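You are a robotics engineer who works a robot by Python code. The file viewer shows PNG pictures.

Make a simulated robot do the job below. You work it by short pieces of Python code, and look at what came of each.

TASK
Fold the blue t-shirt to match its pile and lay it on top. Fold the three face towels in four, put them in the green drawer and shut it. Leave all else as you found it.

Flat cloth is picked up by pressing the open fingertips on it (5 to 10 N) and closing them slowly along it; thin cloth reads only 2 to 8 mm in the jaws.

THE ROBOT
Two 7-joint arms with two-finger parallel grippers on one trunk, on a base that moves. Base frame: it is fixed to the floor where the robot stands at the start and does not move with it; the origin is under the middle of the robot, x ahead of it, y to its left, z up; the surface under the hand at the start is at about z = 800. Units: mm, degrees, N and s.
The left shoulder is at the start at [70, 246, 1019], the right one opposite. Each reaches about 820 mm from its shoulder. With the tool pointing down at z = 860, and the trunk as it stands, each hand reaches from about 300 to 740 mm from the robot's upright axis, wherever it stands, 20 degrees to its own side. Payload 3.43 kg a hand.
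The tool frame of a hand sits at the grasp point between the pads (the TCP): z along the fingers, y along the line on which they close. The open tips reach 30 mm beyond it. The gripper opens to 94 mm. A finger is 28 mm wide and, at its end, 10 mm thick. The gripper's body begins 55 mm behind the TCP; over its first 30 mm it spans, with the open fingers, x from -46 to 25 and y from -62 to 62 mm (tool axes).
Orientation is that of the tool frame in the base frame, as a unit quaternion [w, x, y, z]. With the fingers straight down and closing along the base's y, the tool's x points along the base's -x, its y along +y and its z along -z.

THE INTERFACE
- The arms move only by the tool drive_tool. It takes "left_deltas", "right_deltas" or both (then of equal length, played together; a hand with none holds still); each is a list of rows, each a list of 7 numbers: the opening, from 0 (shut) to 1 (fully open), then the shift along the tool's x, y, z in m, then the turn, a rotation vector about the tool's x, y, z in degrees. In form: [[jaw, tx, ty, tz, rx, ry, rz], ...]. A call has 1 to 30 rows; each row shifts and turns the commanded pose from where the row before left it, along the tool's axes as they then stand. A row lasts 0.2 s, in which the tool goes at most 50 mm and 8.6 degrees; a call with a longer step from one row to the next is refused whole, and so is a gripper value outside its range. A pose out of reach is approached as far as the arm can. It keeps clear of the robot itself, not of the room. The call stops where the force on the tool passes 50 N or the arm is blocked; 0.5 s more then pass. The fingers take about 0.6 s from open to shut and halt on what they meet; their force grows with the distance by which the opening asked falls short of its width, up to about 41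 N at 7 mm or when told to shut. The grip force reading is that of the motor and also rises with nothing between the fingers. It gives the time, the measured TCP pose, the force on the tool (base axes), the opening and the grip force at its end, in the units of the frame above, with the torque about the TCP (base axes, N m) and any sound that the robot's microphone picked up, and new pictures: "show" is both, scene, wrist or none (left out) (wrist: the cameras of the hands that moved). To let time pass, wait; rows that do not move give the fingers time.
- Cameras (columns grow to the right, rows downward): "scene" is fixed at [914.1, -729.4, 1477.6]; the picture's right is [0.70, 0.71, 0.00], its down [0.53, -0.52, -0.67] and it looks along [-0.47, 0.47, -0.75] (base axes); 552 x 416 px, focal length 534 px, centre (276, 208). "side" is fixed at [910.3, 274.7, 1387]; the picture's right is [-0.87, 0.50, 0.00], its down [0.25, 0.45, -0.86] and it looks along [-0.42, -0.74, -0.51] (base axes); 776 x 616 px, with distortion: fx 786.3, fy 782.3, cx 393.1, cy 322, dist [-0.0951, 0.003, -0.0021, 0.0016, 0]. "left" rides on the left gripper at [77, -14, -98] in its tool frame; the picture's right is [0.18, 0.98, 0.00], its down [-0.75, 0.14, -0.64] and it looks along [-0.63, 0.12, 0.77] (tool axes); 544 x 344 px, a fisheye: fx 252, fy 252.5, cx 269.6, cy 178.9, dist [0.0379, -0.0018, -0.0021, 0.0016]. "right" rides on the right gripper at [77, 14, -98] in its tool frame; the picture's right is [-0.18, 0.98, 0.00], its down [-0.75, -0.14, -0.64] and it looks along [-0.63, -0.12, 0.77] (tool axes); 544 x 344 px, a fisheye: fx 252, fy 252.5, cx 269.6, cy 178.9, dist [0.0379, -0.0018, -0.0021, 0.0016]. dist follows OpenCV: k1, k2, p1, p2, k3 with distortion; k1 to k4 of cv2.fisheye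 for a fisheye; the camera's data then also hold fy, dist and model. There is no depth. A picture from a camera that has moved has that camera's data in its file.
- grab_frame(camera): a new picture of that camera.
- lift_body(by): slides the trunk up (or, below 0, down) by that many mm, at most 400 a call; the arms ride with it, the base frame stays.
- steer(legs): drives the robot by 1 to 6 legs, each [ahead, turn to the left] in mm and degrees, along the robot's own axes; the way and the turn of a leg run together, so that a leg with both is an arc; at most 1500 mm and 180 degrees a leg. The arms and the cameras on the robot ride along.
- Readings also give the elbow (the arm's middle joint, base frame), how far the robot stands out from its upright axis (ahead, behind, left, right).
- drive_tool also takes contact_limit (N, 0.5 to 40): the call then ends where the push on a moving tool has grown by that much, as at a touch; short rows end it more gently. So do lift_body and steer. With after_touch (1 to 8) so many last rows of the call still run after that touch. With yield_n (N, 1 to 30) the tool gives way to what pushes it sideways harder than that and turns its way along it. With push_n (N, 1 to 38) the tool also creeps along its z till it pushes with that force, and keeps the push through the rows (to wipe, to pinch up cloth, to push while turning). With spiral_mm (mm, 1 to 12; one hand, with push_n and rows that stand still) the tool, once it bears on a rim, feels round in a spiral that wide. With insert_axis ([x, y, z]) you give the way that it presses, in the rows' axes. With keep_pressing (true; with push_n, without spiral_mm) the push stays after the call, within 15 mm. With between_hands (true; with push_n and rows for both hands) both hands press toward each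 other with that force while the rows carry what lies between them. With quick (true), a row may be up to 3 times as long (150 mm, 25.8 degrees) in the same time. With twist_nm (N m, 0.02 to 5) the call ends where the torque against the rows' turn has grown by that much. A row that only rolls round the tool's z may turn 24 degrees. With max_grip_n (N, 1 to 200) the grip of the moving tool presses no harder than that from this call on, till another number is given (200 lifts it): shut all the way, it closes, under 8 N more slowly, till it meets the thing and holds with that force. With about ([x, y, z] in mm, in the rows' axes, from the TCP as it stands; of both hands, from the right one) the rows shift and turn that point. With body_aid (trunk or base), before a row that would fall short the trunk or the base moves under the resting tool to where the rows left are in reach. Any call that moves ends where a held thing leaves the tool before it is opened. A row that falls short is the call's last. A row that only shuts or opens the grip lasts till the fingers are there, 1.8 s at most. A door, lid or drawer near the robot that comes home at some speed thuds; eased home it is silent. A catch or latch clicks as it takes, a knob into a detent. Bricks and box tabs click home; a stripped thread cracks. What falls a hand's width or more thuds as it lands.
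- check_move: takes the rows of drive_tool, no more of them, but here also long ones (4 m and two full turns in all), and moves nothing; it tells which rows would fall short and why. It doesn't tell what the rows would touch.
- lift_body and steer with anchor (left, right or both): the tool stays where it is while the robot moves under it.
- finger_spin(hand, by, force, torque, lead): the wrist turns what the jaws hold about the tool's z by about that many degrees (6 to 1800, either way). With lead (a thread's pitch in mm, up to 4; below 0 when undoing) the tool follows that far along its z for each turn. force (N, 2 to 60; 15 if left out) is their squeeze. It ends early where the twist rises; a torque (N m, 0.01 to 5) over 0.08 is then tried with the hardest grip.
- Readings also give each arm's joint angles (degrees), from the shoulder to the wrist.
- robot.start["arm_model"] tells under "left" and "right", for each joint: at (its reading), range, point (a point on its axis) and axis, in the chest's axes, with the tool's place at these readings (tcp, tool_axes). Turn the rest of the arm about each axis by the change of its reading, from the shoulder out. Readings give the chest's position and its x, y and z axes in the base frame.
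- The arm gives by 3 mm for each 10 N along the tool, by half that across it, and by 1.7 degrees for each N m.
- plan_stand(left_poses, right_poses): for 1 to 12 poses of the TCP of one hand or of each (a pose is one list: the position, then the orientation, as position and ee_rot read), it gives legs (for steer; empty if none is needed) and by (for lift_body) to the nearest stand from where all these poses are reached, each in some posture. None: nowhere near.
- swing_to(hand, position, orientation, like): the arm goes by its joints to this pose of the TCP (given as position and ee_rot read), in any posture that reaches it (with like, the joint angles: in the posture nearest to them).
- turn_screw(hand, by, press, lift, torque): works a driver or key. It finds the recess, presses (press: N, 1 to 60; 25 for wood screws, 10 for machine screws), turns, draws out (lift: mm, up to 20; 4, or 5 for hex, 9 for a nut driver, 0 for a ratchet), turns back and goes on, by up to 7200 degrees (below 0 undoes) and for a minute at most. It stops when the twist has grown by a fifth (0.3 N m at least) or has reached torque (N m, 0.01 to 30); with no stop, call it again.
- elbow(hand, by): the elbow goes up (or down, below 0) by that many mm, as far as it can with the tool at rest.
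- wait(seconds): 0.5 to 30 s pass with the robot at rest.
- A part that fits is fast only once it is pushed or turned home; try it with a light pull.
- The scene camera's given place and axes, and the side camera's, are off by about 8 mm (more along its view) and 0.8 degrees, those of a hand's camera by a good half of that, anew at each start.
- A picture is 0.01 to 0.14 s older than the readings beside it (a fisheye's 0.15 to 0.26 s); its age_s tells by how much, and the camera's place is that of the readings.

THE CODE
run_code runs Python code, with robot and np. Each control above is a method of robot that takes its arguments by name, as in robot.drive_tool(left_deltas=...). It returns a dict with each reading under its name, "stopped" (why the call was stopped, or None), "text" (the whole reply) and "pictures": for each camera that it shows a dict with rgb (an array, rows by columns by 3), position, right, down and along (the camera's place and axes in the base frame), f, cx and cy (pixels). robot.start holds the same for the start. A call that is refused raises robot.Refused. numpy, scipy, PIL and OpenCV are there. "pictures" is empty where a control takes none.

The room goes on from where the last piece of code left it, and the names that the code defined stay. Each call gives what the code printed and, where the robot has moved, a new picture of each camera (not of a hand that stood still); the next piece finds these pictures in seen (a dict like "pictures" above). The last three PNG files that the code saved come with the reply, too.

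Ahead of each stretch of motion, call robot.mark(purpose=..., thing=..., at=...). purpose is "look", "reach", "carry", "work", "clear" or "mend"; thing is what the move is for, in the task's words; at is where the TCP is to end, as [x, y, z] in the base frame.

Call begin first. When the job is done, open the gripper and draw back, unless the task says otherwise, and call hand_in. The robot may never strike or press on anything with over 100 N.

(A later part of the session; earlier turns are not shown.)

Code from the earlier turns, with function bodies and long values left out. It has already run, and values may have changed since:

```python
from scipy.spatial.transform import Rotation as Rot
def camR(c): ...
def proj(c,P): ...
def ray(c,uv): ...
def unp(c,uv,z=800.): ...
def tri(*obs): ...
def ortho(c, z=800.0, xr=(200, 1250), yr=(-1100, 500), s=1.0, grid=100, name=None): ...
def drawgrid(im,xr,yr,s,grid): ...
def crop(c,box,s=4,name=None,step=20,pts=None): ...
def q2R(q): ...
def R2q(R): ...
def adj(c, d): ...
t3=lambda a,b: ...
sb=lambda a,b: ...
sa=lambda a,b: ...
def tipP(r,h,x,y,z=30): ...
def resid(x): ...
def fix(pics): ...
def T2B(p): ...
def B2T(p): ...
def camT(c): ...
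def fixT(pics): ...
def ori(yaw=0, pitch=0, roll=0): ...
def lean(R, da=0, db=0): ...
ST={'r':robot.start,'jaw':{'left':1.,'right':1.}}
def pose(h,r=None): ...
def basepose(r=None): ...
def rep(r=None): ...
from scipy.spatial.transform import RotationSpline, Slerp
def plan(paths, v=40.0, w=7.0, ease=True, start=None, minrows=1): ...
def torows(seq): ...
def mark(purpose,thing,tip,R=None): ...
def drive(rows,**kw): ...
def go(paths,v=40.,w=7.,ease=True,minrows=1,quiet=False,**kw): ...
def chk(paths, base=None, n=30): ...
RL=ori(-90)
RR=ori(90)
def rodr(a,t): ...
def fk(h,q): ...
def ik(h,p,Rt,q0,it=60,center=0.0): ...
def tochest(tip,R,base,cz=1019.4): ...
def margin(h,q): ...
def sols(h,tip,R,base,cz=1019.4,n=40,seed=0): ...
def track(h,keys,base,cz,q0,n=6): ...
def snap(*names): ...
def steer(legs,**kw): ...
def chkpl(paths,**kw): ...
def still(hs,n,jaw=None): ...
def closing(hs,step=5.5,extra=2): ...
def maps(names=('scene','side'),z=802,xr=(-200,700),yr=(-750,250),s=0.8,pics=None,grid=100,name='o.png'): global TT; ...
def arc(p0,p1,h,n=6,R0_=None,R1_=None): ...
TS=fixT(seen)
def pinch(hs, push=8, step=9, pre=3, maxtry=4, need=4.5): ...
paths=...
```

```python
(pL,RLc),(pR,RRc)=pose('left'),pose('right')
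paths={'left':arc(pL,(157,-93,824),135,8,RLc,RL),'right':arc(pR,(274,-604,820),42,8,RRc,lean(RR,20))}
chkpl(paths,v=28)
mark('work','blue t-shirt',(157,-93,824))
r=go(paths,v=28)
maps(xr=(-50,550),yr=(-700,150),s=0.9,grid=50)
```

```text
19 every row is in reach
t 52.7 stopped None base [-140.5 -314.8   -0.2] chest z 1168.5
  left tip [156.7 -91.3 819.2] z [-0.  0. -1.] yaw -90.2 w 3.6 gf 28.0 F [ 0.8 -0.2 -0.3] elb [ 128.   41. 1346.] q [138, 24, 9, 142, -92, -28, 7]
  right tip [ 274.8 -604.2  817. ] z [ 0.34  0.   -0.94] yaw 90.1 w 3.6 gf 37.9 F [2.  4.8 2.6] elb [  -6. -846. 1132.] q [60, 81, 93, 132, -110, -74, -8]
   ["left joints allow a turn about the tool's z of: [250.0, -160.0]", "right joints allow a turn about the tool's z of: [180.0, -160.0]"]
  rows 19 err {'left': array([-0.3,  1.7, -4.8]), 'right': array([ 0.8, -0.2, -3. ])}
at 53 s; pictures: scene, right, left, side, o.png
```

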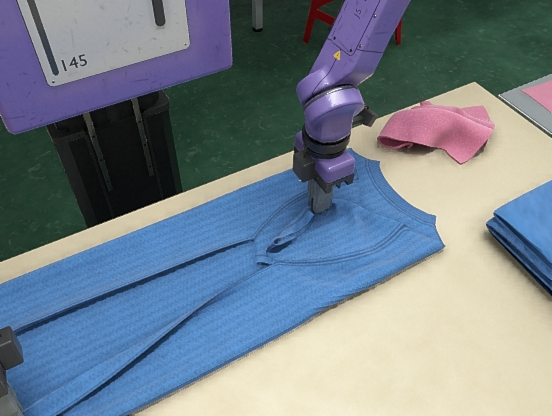

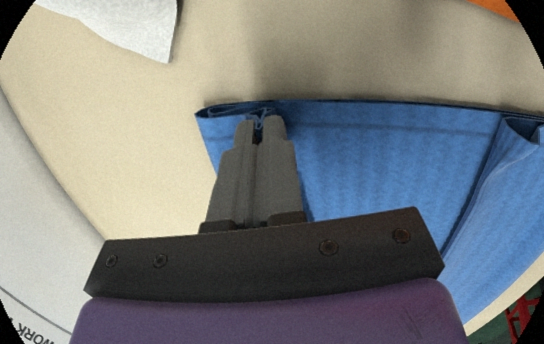

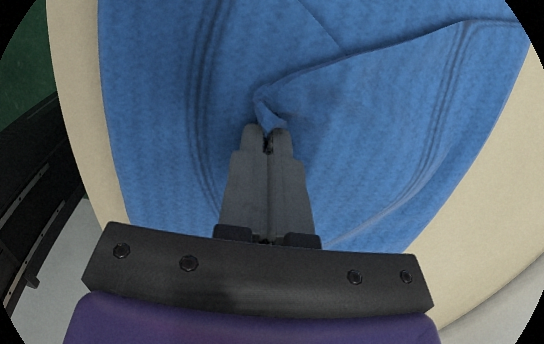

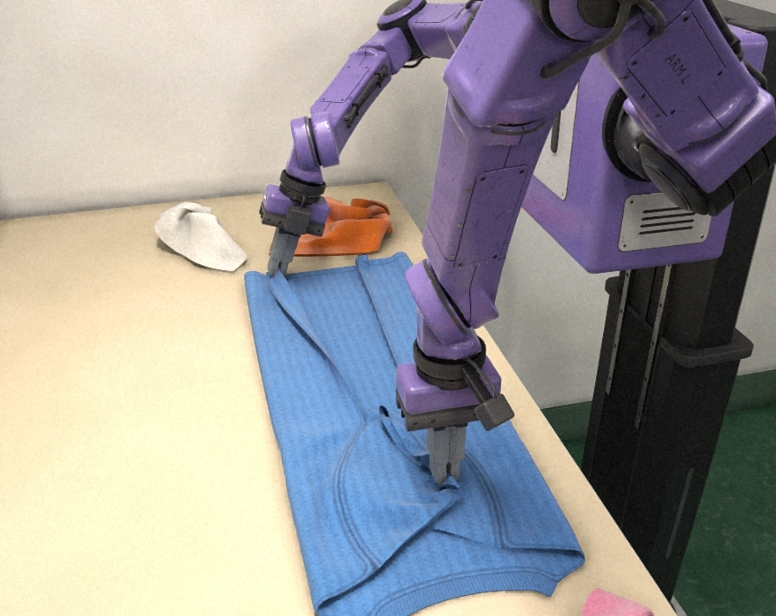

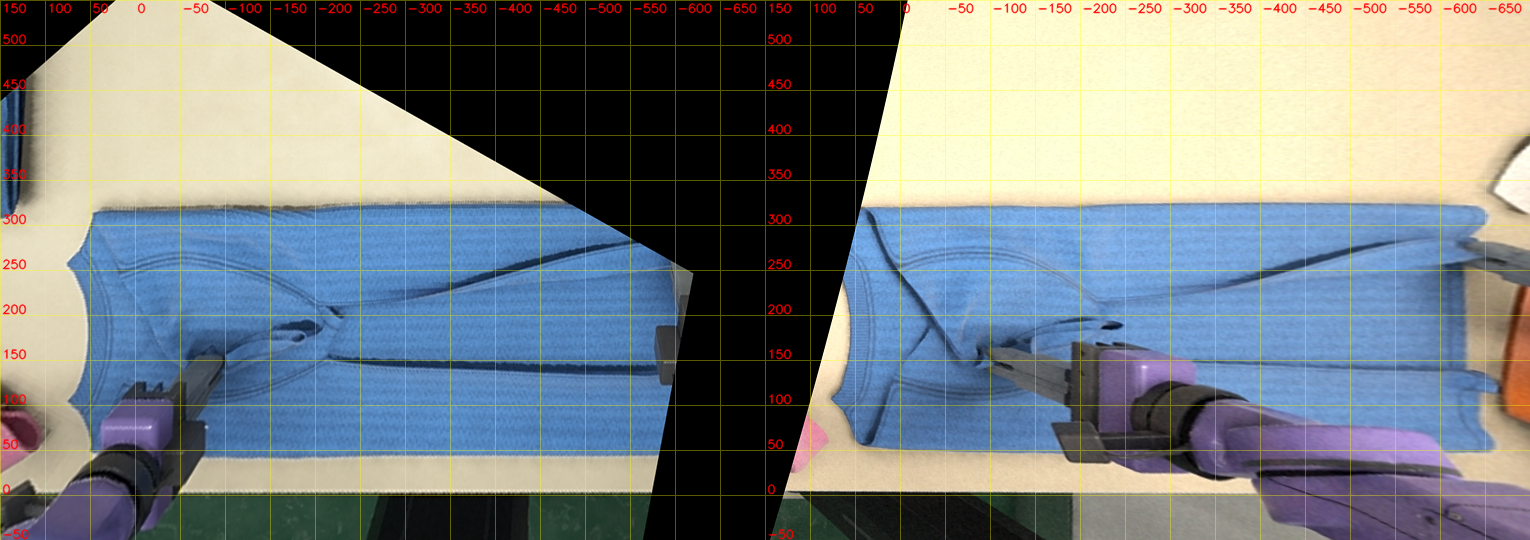

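```python
mark('clear','blue t-shirt',(110,-100,900))
r=go({'left':[((155,-92,822),RL,26)],'right':[((272,-604,820),lean(RR,18),26)]},minrows=3,ease=False,quiet=True)
paths={'left':[((120,-94,820),lean(RL,-12),30),((88,-96,826),lean(RL,-22),30),((110,-110,900),lean(RL,-22),40)],
       'right':[((235,-604,815),lean(RR,6),30),((198,-604,818),RR,30),((190,-600,900),RR,40)]}
chkpl(paths,v=25)
r=go(paths,v=25)
maps(xr=(-50,550),yr=(-700,150),s=0.9,grid=50)
```

```text
9 every row is in reach
t 56.4 stopped None base [-140.5 -314.8   -0.2] chest z 1168.4
  left tip [ 109.9 -110.3  899.8] z [-0.37 -0.   -0.93] yaw -89.8 w 39.8 gf 0.1 F [ 0.9  0.8 -0.9] elb [  86.   88. 1354.] q [146, 35, 19, 140, -34, -60, -23]
  right tip [ 189.9 -599.8  900.7] z [-0.01 -0.01 -1.  ] yaw 90.1 w 39.6 gf 0.1 F [1.4 2.7 2. ] elb [ -27. -852. 1159.] q [73, 87, 97, 141, -67, -102, -4]
   ["left joints allow a turn about the tool's z of: [180.0, -200.0]", "right joints allow a turn about the tool's z of: [170.0, -160.0]"]
  rows 9 err {'left': array([-0.1, -0.3, -0.2]), 'right': array([-0.1,  0.2,  0.7])}
at 56 s; pictures: scene, right, left, side, o.png
```

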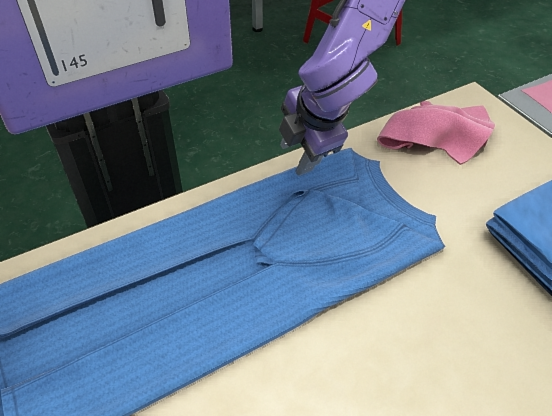

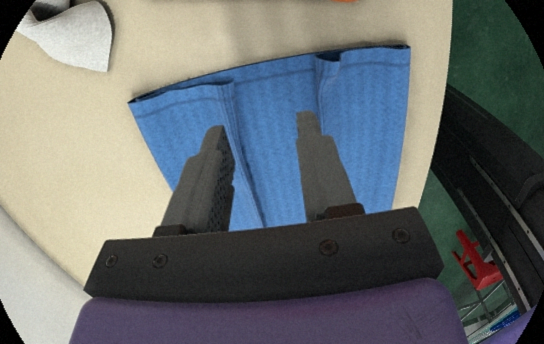

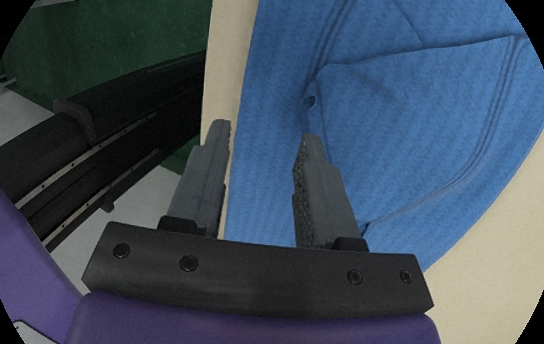

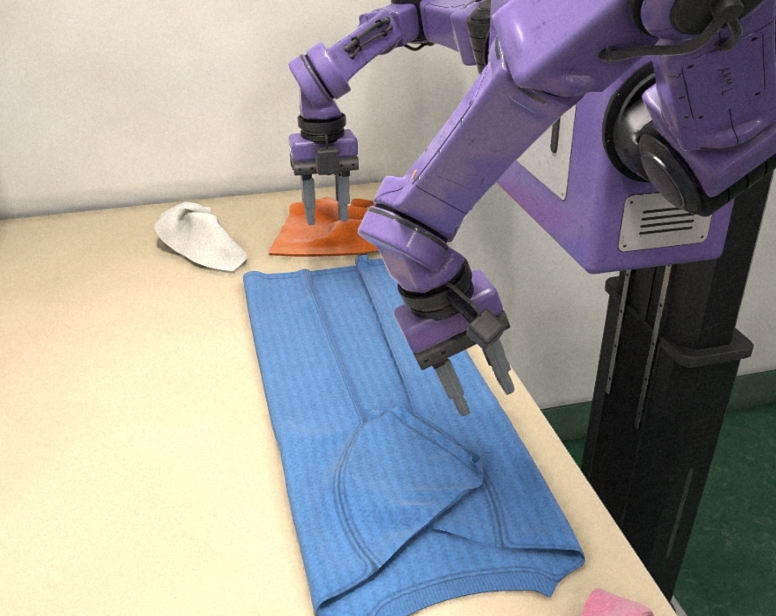

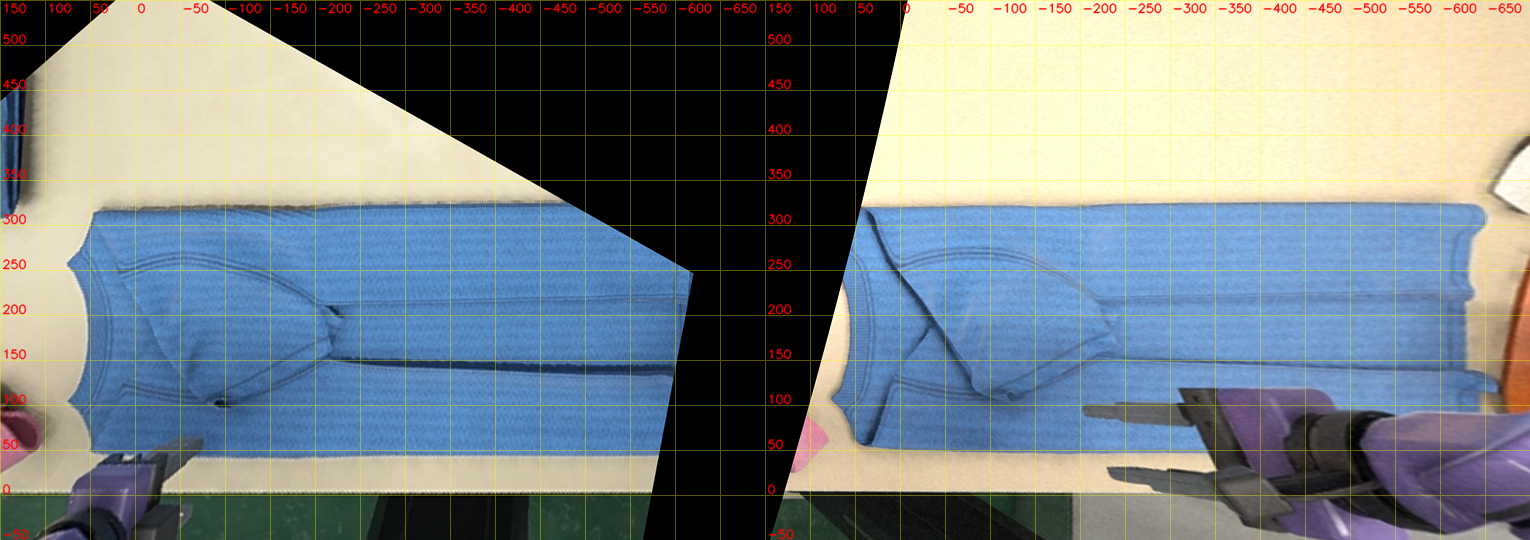

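```python
def track2(h,keys,cz,q0,n=5,verbose=True):
    # keys: (tip,R,base)
    q=np.array(q0,float); worst=0
    for k,(tip,R,b) in enumerate(keys):
        we=0; mm=99
        for s in (np.linspace(0,1,n+1)[1:] if k else [1]):
            p0,Ra,b0=keys[max(k-1,0)]; tp=np.array(p0)+(np.array(tip)-np.array(p0))*s; bb=np.array(b0)+(np.array(b)-np.array(b0))*s
            Rr=Slerp([0,1],Rot.from_matrix([Ra,R]))(s).as_matrix()
            p,Rc=tochest(tp,Rr,bb,cz); q,e,er,pt=ik(h,p,Rc,q,center=.3); we=max(we,e)
        worst=max(worst,we)
        if verbose: print('  ',h[0],np.round(tip),b[2],'q',q.round(0),'err',round(we,1),'marg',margin(h,q).min().round(0),'elb',pt[3].round(0),'wr',pt[5].round(0))
    return q,worst
Z=ori(0); Pa,Pb=-185,-135
B1,B2,B3=(Pa,Pb,-52),(Pa,Pb,-22),(Pa,Pb,10)
def keysfor(a):
    return [((a,-590,850),lean(Z,30),B1),((a,-590,803),lean(Z,30),B1),((a,-520,950),lean(Z,20),B1),((a,-370,1040),lean(Z,0),B1),((a,-370,1040),lean(Z,0),B2),
    ((a,-160,1010),lean(Z,-15),B2),((a,-160,1010),lean(Z,-15),B3),((a,-40,930),lean(Z,-20),B3),((a,8,830),lean(Z,-20),B3),((a,80,830),lean(Z,-20,15),B3)]
for h,a in(('left',292),('right',75)): track2(h,keysfor(a),1169,ST['r'][h+'_joint angles'])
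```

```text
l [ 292 -590  850] -52 q [108. -20.  14.  55. -31. -63. 122.] err 0.0 marg 3.0 elb [336. 142.  54.] wr [ 585.    9. -128.]
   l [ 292 -590  803] -52 q [ 92.  -7.  43.  49. -65. -77. 133.] err 0.0 marg 16.0 elb [356. 193. -13.] wr [ 585.    9. -175.]
   l [ 292 -520  950] -52 q [124.   9.  39.  82. -45. -75. 128.] err 0.0 marg 32.0 elb [323. 274. 140.] wr [551.  80. -12.]
   l [ 292 -370 1040] -52 q [145.  42.  37. 107. -30. -87. 118.] err 0.0 marg 25.0 elb [219. 427. 173.] wr [479. 231.  91.]
   l [ 292 -370 1040] -22 q [122.  -0.  60.  69. -20. -93. 105.] err 0.0 marg 23.0 elb [323. 220. 141.] wr [530. -39.  91.]
   l [ 292 -160 1010] -22 q [129.  37.  51. 101. -19. -94.  96.] err 0.0 marg 41.0 elb [272. 404. 138.] wr [504. 177.  54.]
   l [ 292 -160 1010] 10 q [ 111.  -12.   66.   54.   -9. -111.   85.] err 0.0 marg 11.0 elb [332. 158.  89.] wr [ 521. -117.   54.]
   l [292 -40 930] 10 q [ 106.    4.   59.   68.  -17. -103.   74.] err 0.0 marg 27.0 elb [353. 243.  67.] wr [560.  -2. -32.]
   l [292   8 830] 10 q [ 97.   8.  54.  67. -27. -92.  64.] err 0.0 marg 31.0 elb [360. 261.  17.] wr [ 569.   45. -132.]
   l [292  80 830] 10 q [100.   7.  47.  68. -30. -98.  68.] err 0.0 marg 30.0 elb [359. 258.  31.] wr [ 571.   61. -140.]
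   r [  75 -590  850] -52 q [ 72.  48.  90. 109. -97. -60.  30.] err 0.0 marg 35.0 elb [ 275. -441.  -68.] wr [ 451. -162. -128.]
   r [  75 -590  803] -52 q [  82.   44.   71.  105. -102.  -45.   31.] err 0.0 marg 39.0 elb [ 294. -427.  -42.] wr [ 451. -162. -175.]
   r [  75 -520  950] -52 q [108.  37.  69. 117. -72. -67.  46.] err 0.0 marg 27.0 elb [ 308. -399.   68.] wr [417. -91. -12.]
   r [  75 -370 1040] -52 q [124.  10.  78. 107. -32. -91.  64.] err 0.0 marg 33.0 elb [ 315. -268.  156.] wr [345.  60.  91.]
   r [  75 -370 1040] -22 q [130.  48.  70. 134. -34. -97.  86.] err 0.0 marg 10.0 elb [ 240. -442.  132.] wr [ 329. -121.   91.]
   r [  75 -160 1010] -22 q [123.   2.  77. 108. -19. -89.  97.] err 0.0 marg 25.0 elb [ 317. -225.  152.] wr [303.  96.  53.]
   r [  75 -160 1010] 10 q [133.  36.  64. 135. -24. -80. 113.] err 0.0 marg 9.0 elb [ 261. -394.  162.] wr [308. -80.  53.]
   r [ 75 -40 930] 10 q [119.   8.  62. 113. -27. -67. 108.] err 0.0 marg 31.0 elb [ 330. -258.  130.] wr [347.  35. -32.]
   r [ 75   8 830] 10 q [102.  -3.  59.  98. -40. -64. 109.] err 0.0 marg 20.0 elb [ 355. -203.   44.] wr [ 355.   83. -132.]
   r [ 75  80 830] 10 q [ 93.  -3.  65.  94. -54. -54. 108.] err 0.0 marg 20.0 elb [ 358. -206.    1.] wr [ 357.   99. -140.]
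at 56 s; pictures: none, as the robot has not moved
```

```python
def legs_to(a,b,hd,rev=False):
    a0,b0,h0=basepose(); d=np.hypot(a-a0,b-b0); th=np.degrees(np.arctan2(b-b0,a-a0))
    if rev: th+=180; d=-d
    w=lambda x:(x+180)%360-180
    return [[0,w(th-h0)],[d,0],[0,w(hd-th)]]
mark('reach','blue t-shirt',(292,-590,803))
L=legs_to(-185,-135,-52,True); print(L); r=steer(L)
paths={'left':[((200,-420,900),lean(ori(-50),10),44),((280,-585,865),lean(Z,28),44)],'right':[((-60,-585,900),lean(ori(15),12),44),((65,-590,865),lean(Z,28),44)]}
chkpl(paths)
```

```text
[[0, np.float64(-75.93285380552368)], [np.float64(-185.20683690274012), 0], [0, np.float64(24.082853805523655)]]
t 62.7 stopped None base [-181.2 -139.9  -51.8] chest z 1168.4
  left tip [ 132.3 -208.1  899.5] z [-0.23  0.29 -0.93] yaw -141.6 w 39.8 gf 0.1 F [ 1.4 -0.6 -0.8] elb [ 273.  -67. 1354.] q [146, 35, 18, 140, -34, -60, -23]
  right tip [-203.5 -572.3  900.4] z [-0.01  0.   -1.  ] yaw 38.2 w 39.6 gf 0.0 F [3.2 0.7 2.4] elb [-536. -558. 1159.] q [73, 87, 96, 141, -67, -102, -4]
23 every row is in reach
at 63 s; pictures: scene, right, left, side
```

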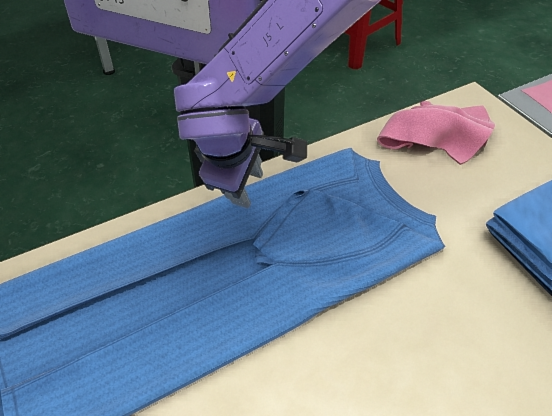

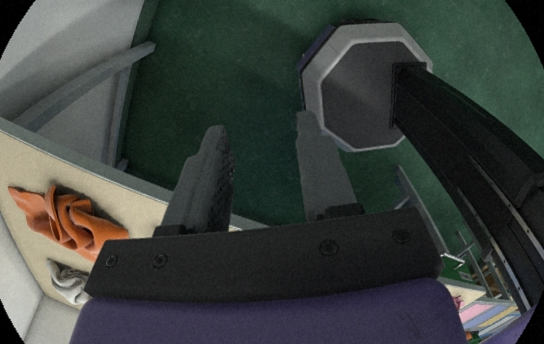

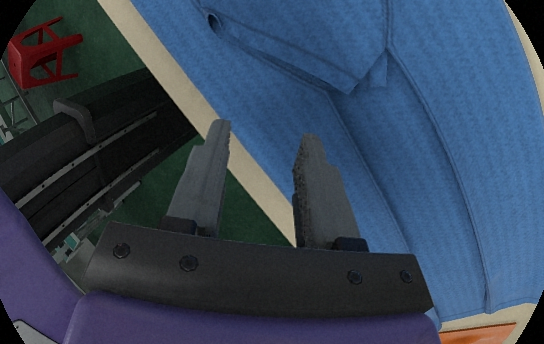

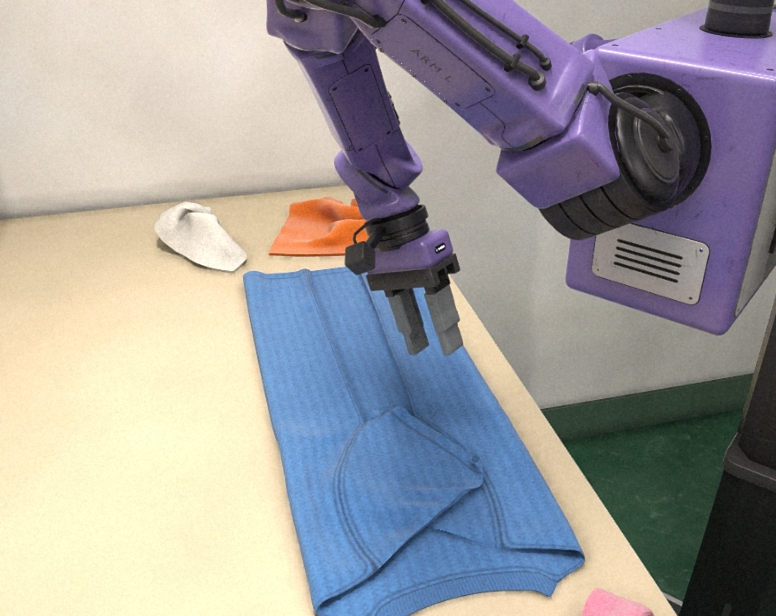

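```python
paths={'left':[((205,-420,900),lean(ori(-50),8),44),((282,-588,850),lean(Z,24),44)],'right':[((-60,-585,895),lean(ori(15),10),44),((68,-590,850),lean(Z,19),44)]}
r=go(paths,v=42,w=8)
maps(('left','right'),z=806,xr=(0,400),yr=(-700,-400),s=2.2,grid=50)
```

```text
t 67.7 stopped None base [-181.2 -139.9  -51.8] chest z 1168.4
  left tip [ 281.  -588.4  850. ] z [ 0.4  -0.   -0.92] yaw -0.2 w 42.7 gf 0.1 F [-2.   0.6  0.3] elb [ 141. -310. 1232.] q [109, -18, 16, 57, -26, -61, 116]
  right tip [  67.6 -589.7  849.1] z [ 0.32 -0.   -0.95] yaw -0.2 w 42.7 gf 0.0 F [2.8 0.5 1.2] elb [-336. -625. 1089.] q [69, 42, 96, 105, -88, -80, 35]
   ["left joints allow a turn about the tool's z of: [300.0, -40.0]", "right joints allow a turn about the tool's z of: [130.0, -200.0]"]
  rows 20 err {'left': array([-1. , -0.4,  0. ]), 'right': array([-0.4,  0.3, -0.9])}
at 68 s; pictures: scene, right, left, side, o.png
```

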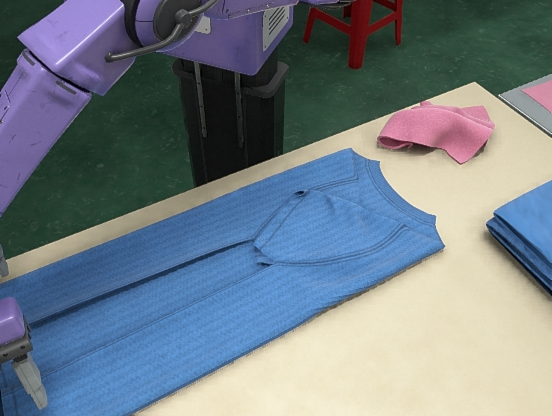

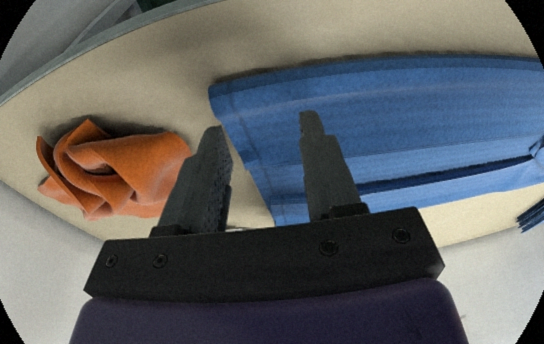

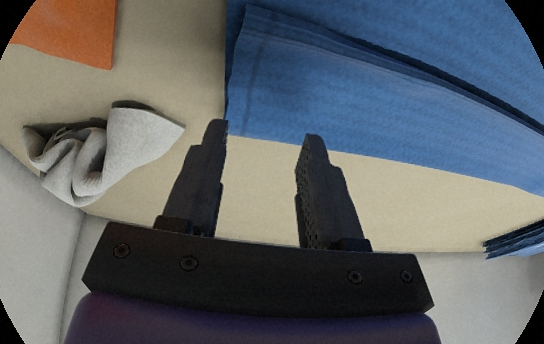

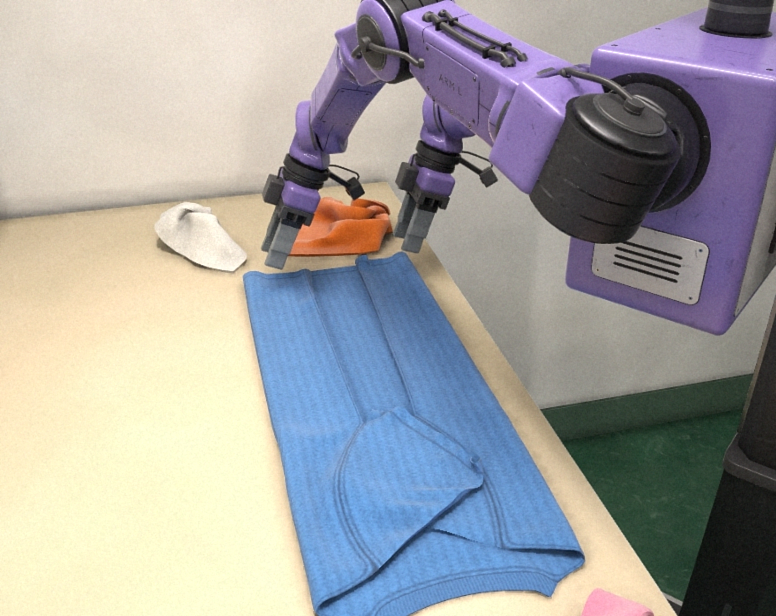

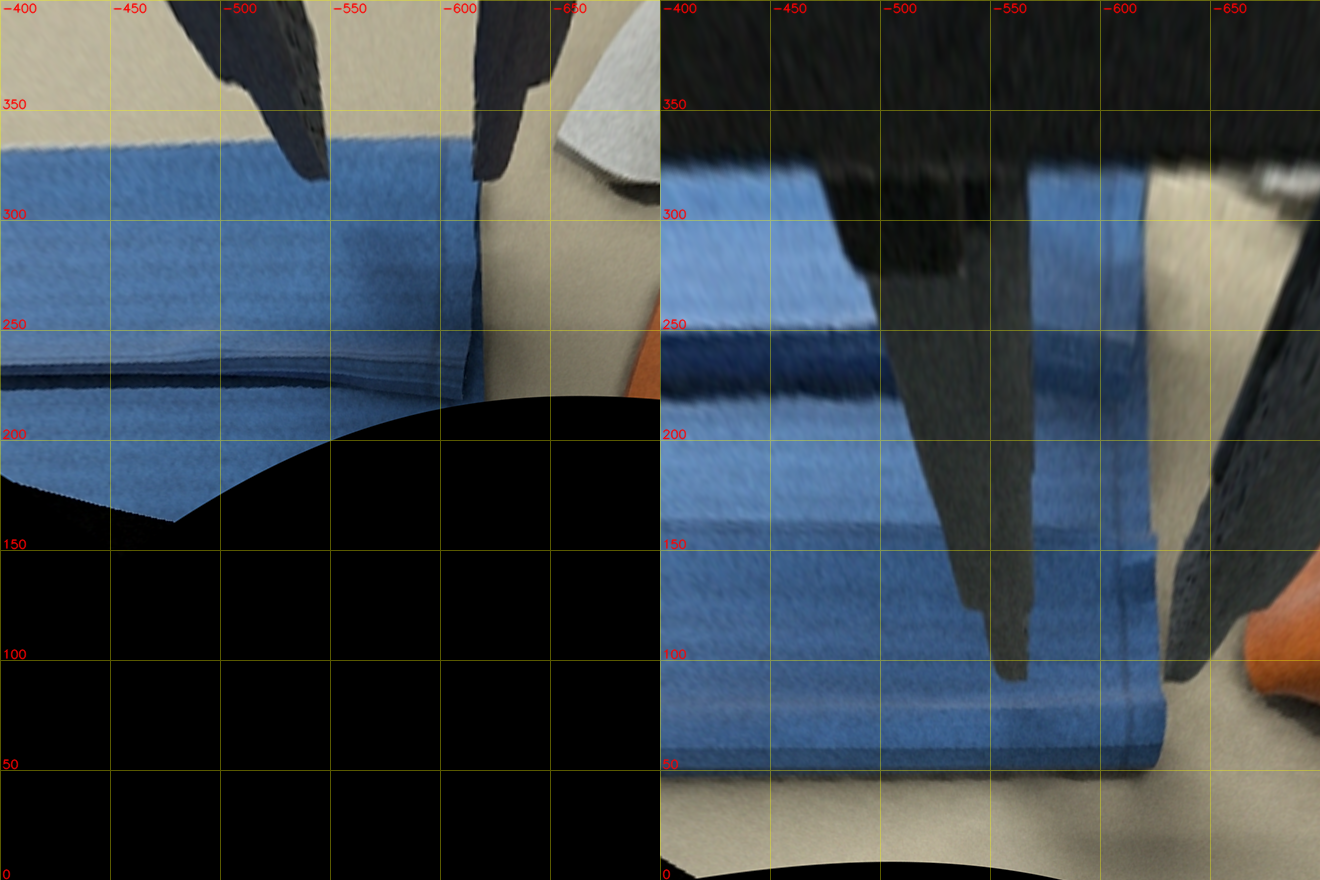

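```python
r=go({'left':[((299,-588,811),lean(Z,24),44)],'right':[((82,-592,810),lean(Z,19),44)]},v=22,quiet=True)
mark('work','blue t-shirt',(299,-588,808))
r=pinch(['left','right'],push=9)
```

```text
press {'left': (5.6, np.float64(809.5)), 'right': (5.8, np.float64(808.8))}
t 73.0 stopped None base [-181.2 -139.9  -51.8] chest z 1168.3
  left tip [ 302.9 -587.6  809.1] z [ 0.41  0.   -0.91] yaw -0.0 w 2.4 gf 28.3 F [-1.6 -1.3  8.5] elb [ 161. -310. 1187.] q [100, -14, 19, 48, -34, -63, 117]
  right tip [  84.1 -592.2  808. ] z [ 0.33  0.   -0.94] yaw -0.0 w 2.6 gf 40.2 F [ 2.6  1.  10.7] elb [-318. -619. 1071.] q [66, 38, 94, 98, -92, -74, 31]
   ['left_mean force: [-2.1, 0.07, 7.97]', 'right_mean force: [2.82, -0.43, 9.6]', "left joints allow a turn about the tool's z of: [300.0, -60.0]", "right joints allow a turn about the tool's z of: [140.0, -200.0]"]
at 73 s; pictures: scene, right, left, side
```

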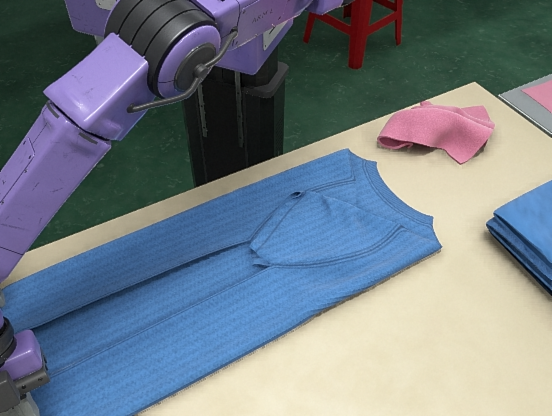

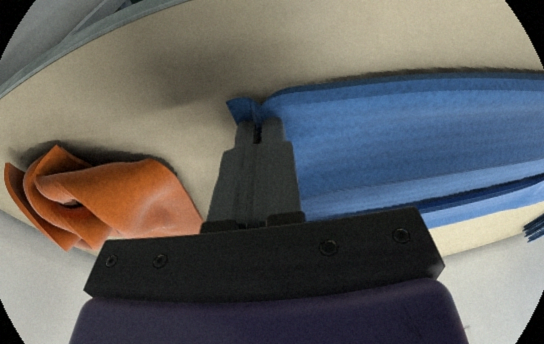

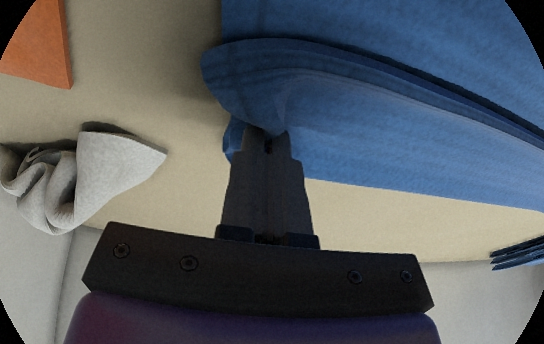

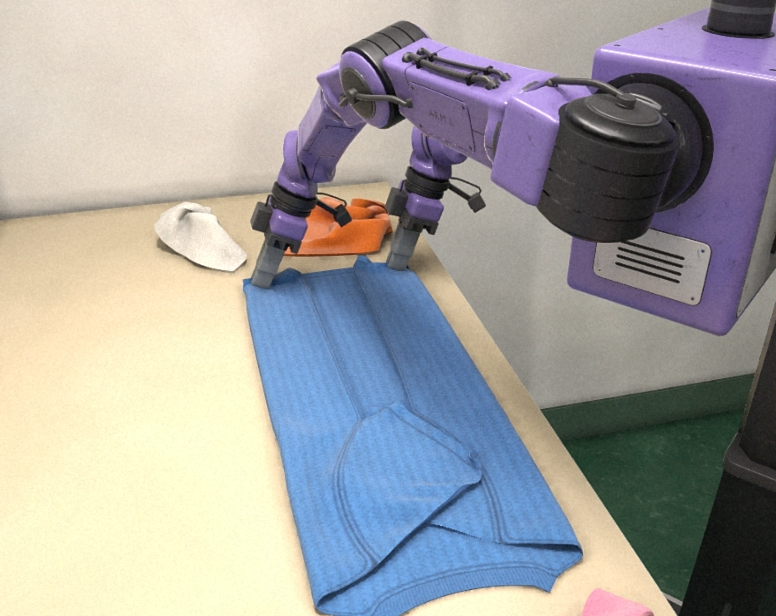

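```python
aL,aR=302,85
paths={'left':[((aL,-570,865),lean(Z,22)),((aL,-490,965),lean(Z,12)),((aL,-370,1025),lean(Z,0))],'right':[((aR,-573,865),lean(Z,17)),((aR,-492,965),lean(Z,10)),((aR,-372,1025),lean(Z,0))]}
chkpl(paths,v=30)
mark('work','blue t-shirt',(aL,-370,1025))
r=go(paths,v=30)
```

```text
13 every row is in reach
t 76.7 stopped None base [-181.2 -139.9  -51.8] chest z 1168.1
  left tip [ 302.6 -370.2 1020.3] z [-0.  0. -1.] yaw -0.1 w 2.4 gf 27.8 F [-0.3 -0.2  0.5] elb [ 246.  -71. 1381.] q [152, 30, 22, 107, -21, -72, 103]
  right tip [  86.  -373.5 1021.1] z [-0. -0. -1.] yaw 0.1 w 2.6 gf 39.8 F [ 2.3 -0.1  0.9] elb [-178. -580. 1233.] q [103, 10, 91, 104, -41, -110, 78]
   ["left joints allow a turn about the tool's z of: [340.0, -120.0]", "right joints allow a turn about the tool's z of: [160.0, -290.0]"]
  rows 13 err {'left': array([ 0.6, -0.2, -4.7]), 'right': array([ 1. , -1.5, -3.9])}
at 77 s; pictures: scene, right, left, side
```

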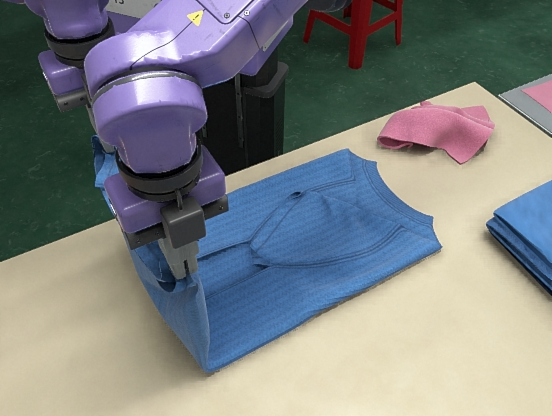

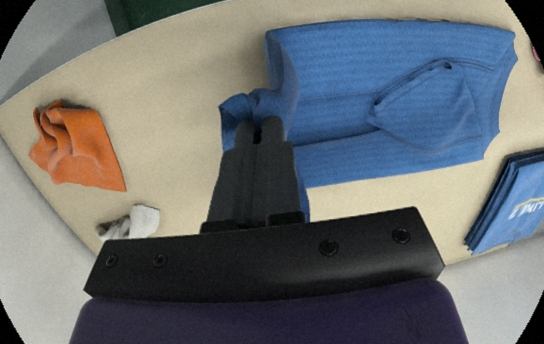

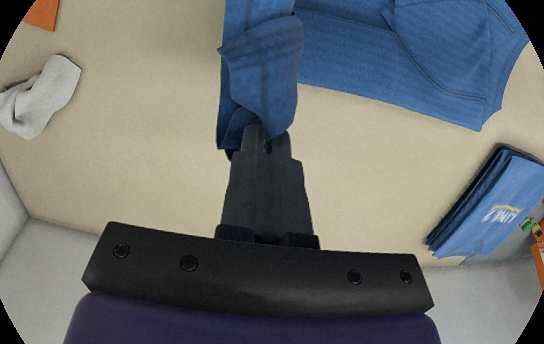

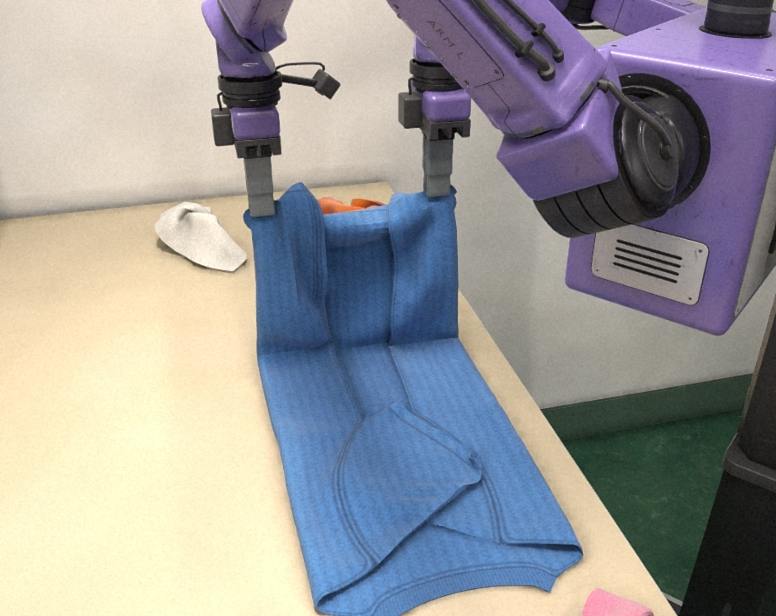

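```python
Pa,Pb,_=basepose(); B1,B2,B3=(Pa,Pb,-51.8),(Pa,Pb,-18),(Pa,Pb,17)
def keysfor(a):
    return [((a,-372,1022),Z,B1),((a,-372,1022),Z,B2),((a,-260,1040),lean(Z,-6,-8),B2),((a,-150,1010),lean(Z,-13,-19),B2),((a,-150,1010),lean(Z,-13,-19),B3),((a,-50,920),lean(Z,-15,-30),B3),((a,-5,835),lean(Z,-15,-38),B3),((a,80,830),lean(Z,-15,-5),B3)]
W=[track2(h,keysfor(a),1168,ST['r'][h+'_joint angles'])[1] for h,a in(('left',aL),('right',aR))]
if max(W)<2:
    r=steer([[0,33.8]],anchor='both')
    paths={h:[k[:2] for k in keysfor(a)[2:4]] for h,a in(('left',aL),('right',aR))}
    chkpl(paths,v=30)
```

```text
l [ 302 -372 1022] -51.8 q [151.  33.  25. 108. -25. -75. 107.] err 0.0 marg 19.0 elb [215. 394. 205.] wr [481. 236.  74.]
   l [ 302 -372 1022] -18 q [118.  -6.  60.  62. -21. -94. 102.] err 0.0 marg 17.0 elb [328. 191. 123.] wr [531. -71.  74.]
   l [ 302 -260 1040] -18 q [125.  22.  61.  91. -25. -85.  97.] err 0.0 marg 45.0 elb [306. 333. 146.] wr [509.  71.  89.]
   l [ 302 -150 1010] -18 q [121.  51.  61. 107. -29. -81.  85.] err 0.0 marg 37.0 elb [250. 456.  91.] wr [487. 222.  44.]
   l [ 302 -150 1010] 17 q [107.  -7.  73.  59. -14. -95.  70.] err 0.0 marg 16.0 elb [344. 184.  73.] wr [526. -97.  44.]
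   l [302 -50 920] 17 q [ 96.  12.  69.  69. -17. -84.  50.] err 0.0 marg 35.0 elb [359. 277.  21.] wr [572.  33. -65.]
   l [302  -5 835] 17 q [ 86.  15.  66.  62. -14. -80.  33.] err 0.0 marg 38.0 elb [354. 298. -33.] wr [ 591.  100. -167.]
   l [302  80 830] 17 q [ 98.   9.  51.  64. -27. -86.  49.] err 0.0 marg 32.0 elb [359. 268.  23.] wr [ 586.   71. -126.]
   r [  85 -372 1022] -51.8 q [ 110.   10.   86.  106.  -40. -102.   74.] err 0.0 marg 33.0 elb [ 343. -269.   98.] wr [347.  66.  74.]
   r [  85 -372 1022] -18 q [129.  52.  69. 137. -37. -97.  90.] err 0.0 marg 7.0 elb [ 232. -458.  116.] wr [ 325. -138.   74.]
   r [  85 -260 1040] -18 q [132.  20.  74. 123. -23. -96. 102.] err 0.0 marg 21.0 elb [ 286. -318.  182.] wr [303.   4.  89.]
   r [  85 -150 1010] -18 q [ 128.  -12.   75.   98.  -11. -106.  110.] err 0.0 marg 11.0 elb [ 293. -158.  165.] wr [281. 155.  44.]
   r [  85 -150 1010] 17 q [139.  21.  59. 128. -11. -91. 121.] err 0.0 marg 16.0 elb [ 264. -325.  203.] wr [319. -34.  44.]
   r [ 85 -50 920] 17 q [120.  -9.  56.  98.  -8. -96. 124.] err 0.0 marg 14.0 elb [ 323. -177.  126.] wr [365.  96. -65.]
   r [ 85  -5 835] 17 q [  95.  -21.   55.   71.  -13. -114.  134.] err 0.0 marg 2.0 elb [ 332. -120.    5.] wr [ 384.  164. -167.]
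   r [ 85  80 830] 17 q [ 94.  -9.  66.  84. -43. -79. 123.] err 0.0 marg 14.0 elb [ 352. -173.    8.] wr [ 379.  134. -126.]
t 82.3 stopped None base [-185.9 -137.3  -17.9] chest z 1168.3
  left tip [ 302.8 -367.8 1019.9] z [-0.01  0.   -1.  ] yaw 0.3 w 2.4 gf 27.5 F [-0.3  0.1 -0.1] elb [ 162.  -72. 1311.] q [125, -11, 48, 61, -8, -88, 93]
  right tip [  87.1 -371.9 1020.7] z [-0.    0.01 -1.  ] yaw 0.5 w 2.6 gf 40.3 F [0.9 0.9 0.5] elb [ -90. -658. 1236.] q [111, 55, 84, 136, -38, -108, 97]
10 every row is in reach
at 82 s; pictures: scene, side
```

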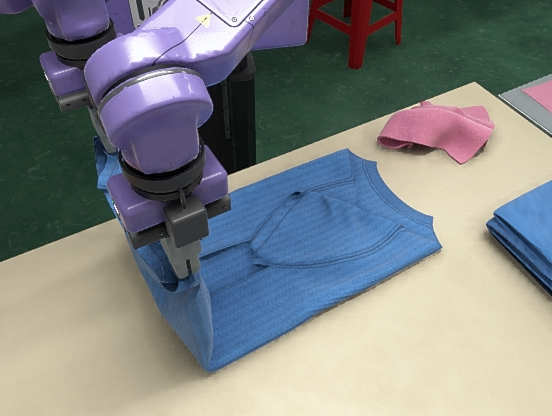

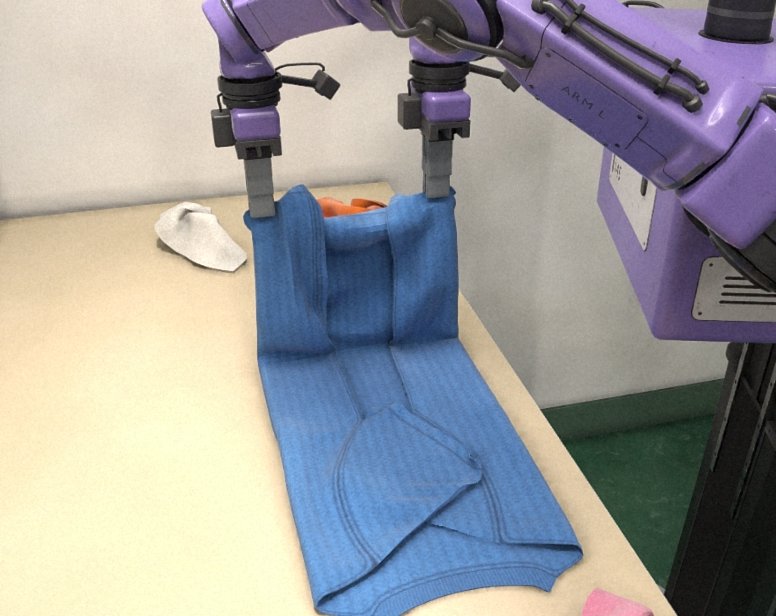

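```python
mark('work','blue t-shirt',(aL,-12,840))
r=go(paths,v=30,quiet=True)
r=steer([[0,36.5]],anchor='both')
paths={h:[((a,-60,935),lean(Z,-15,-30)),((a,-14,842),lean(Z,-15,-38))] for h,a in(('left',aL),('right',aR))}
chkpl(paths,v=26)
r=go(paths,v=26)
maps(xr=(-50,450),yr=(-450,200),s=1.2,grid=50,z=812)
```

```text
t 91.3 stopped None base [-191.4 -138.1   18.6] chest z 1168.6
  left tip [ 301.8 -149.4 1009.6] z [-0.22 -0.32 -0.92] yaw 2.3 w 2.4 gf 28.0 F [ 0.1  1.4 -0.2] elb [  77.  111. 1258.] q [112, -14, 62, 53, -1, -94, 62]
  right tip [  85.7 -150.1 1009.7] z [-0.22 -0.32 -0.92] yaw 2.2 w 2.4 gf 39.8 F [-0.3 -1.3 -0.2] elb [ 203. -388. 1322.] q [128, 29, 67, 129, -16, -101, 134]
11 every row is in reach
t 94.0 stopped None base [-191.4 -138.1   18.6] chest z 1168.6
  left tip [302.1 -14.1 842. ] z [-0.24 -0.61 -0.76] yaw 5.9 w 2.4 gf 28.6 F [-0.2  1.2  0.1] elb [  69.  228. 1146.] q [88, 9, 60, 57, -6, -81, 30]
  right tip [ 84.5 -14.  841.8] z [-0.24 -0.61 -0.76] yaw 5.9 w 2.4 gf 39.6 F [-0.5 -1.6  0.1] elb [ 178. -159. 1191.] q [98, -17, 54, 77, -12, -110, 132]
   ["left joints allow a turn about the tool's z of: [220.0, -160.0]", "right joints allow a turn about the tool's z of: [30.0, -350.0]"]
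  rows 11 err {'left': array([ 0.1, -0.1,  0. ]), 'right': array([-0.5,  0. , -0.2])}
at 94 s; pictures: scene, right, left, side, o.png
```

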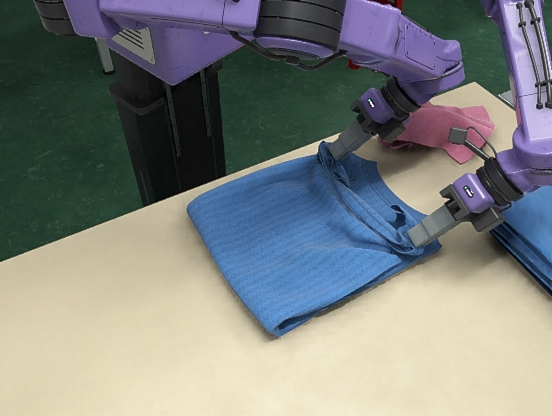

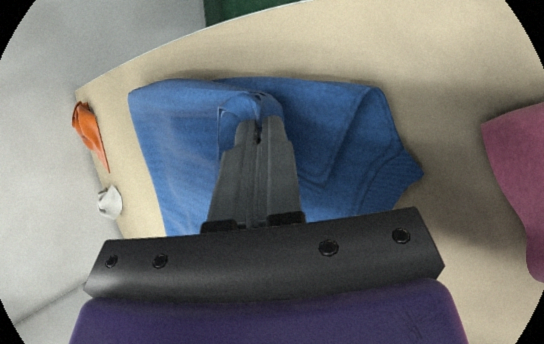

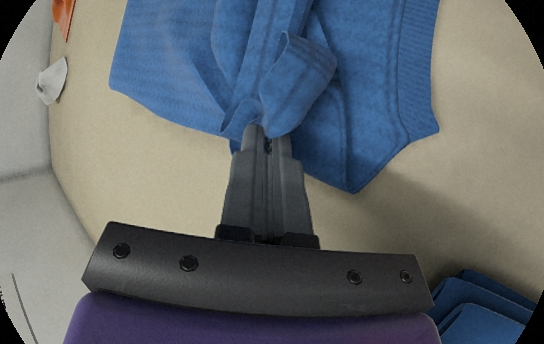

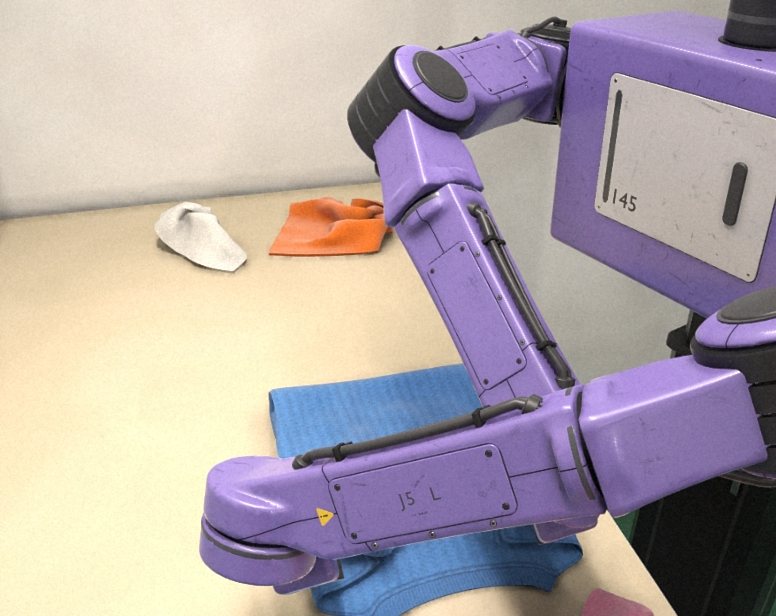

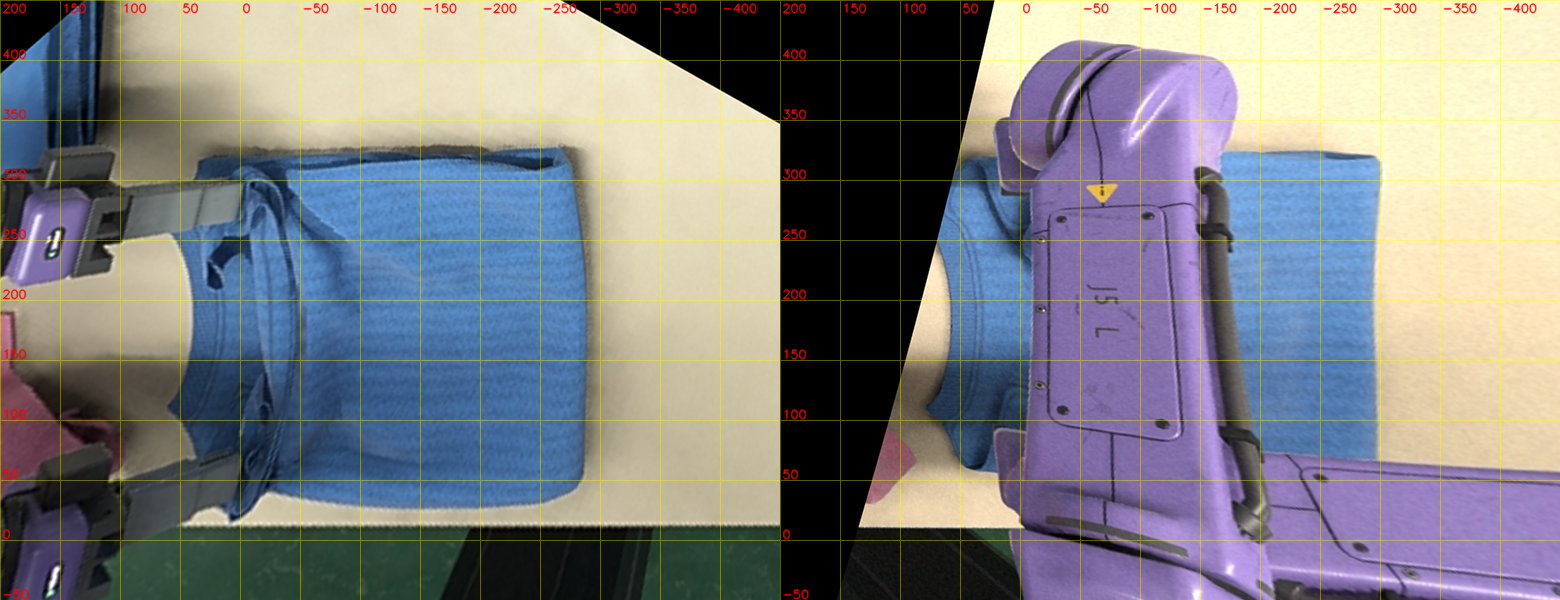

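```python
TT=snap()
crop(TT['scene'],(170,110,480,350),4.5,'a.png')
crop(TT['left'],(90,0,460,230),4,'b.png')
crop(TT['right'],(110,60,440,250),4,'c.png')
print('fold far corner',tri((TT['scene'],(277,333)),(TT['side'],(270,392)),(TT['left'],(109,86))))
print('fold near corner',tri((TT['scene'],(188,208)),(TT['right'],(129,93))))
print('neck',unp(TT['left'],(439,131),803),unp(TT['right'],(424,175),803),'shoulder',unp(TT['left'],(355,193),805),unp(TT['right'],(378,88),805))
```

```text
fold far corner (array([ 322.1, -271.7,  829. ]), array([6.4, 2.8, 4.3]))
fold near corner (array([  51.8, -283.1,  820. ]), array([3.9, 3.9]))
neck [259.25938076  74.30493851 803.        ] [103.72140171  71.74416864 803.        ] shoulder [317.31735419  41.86846299 805.        ] [ 56.35029381  40.46785564 805.        ]
at 94 s; pictures: a.png, b.png, c.png
```

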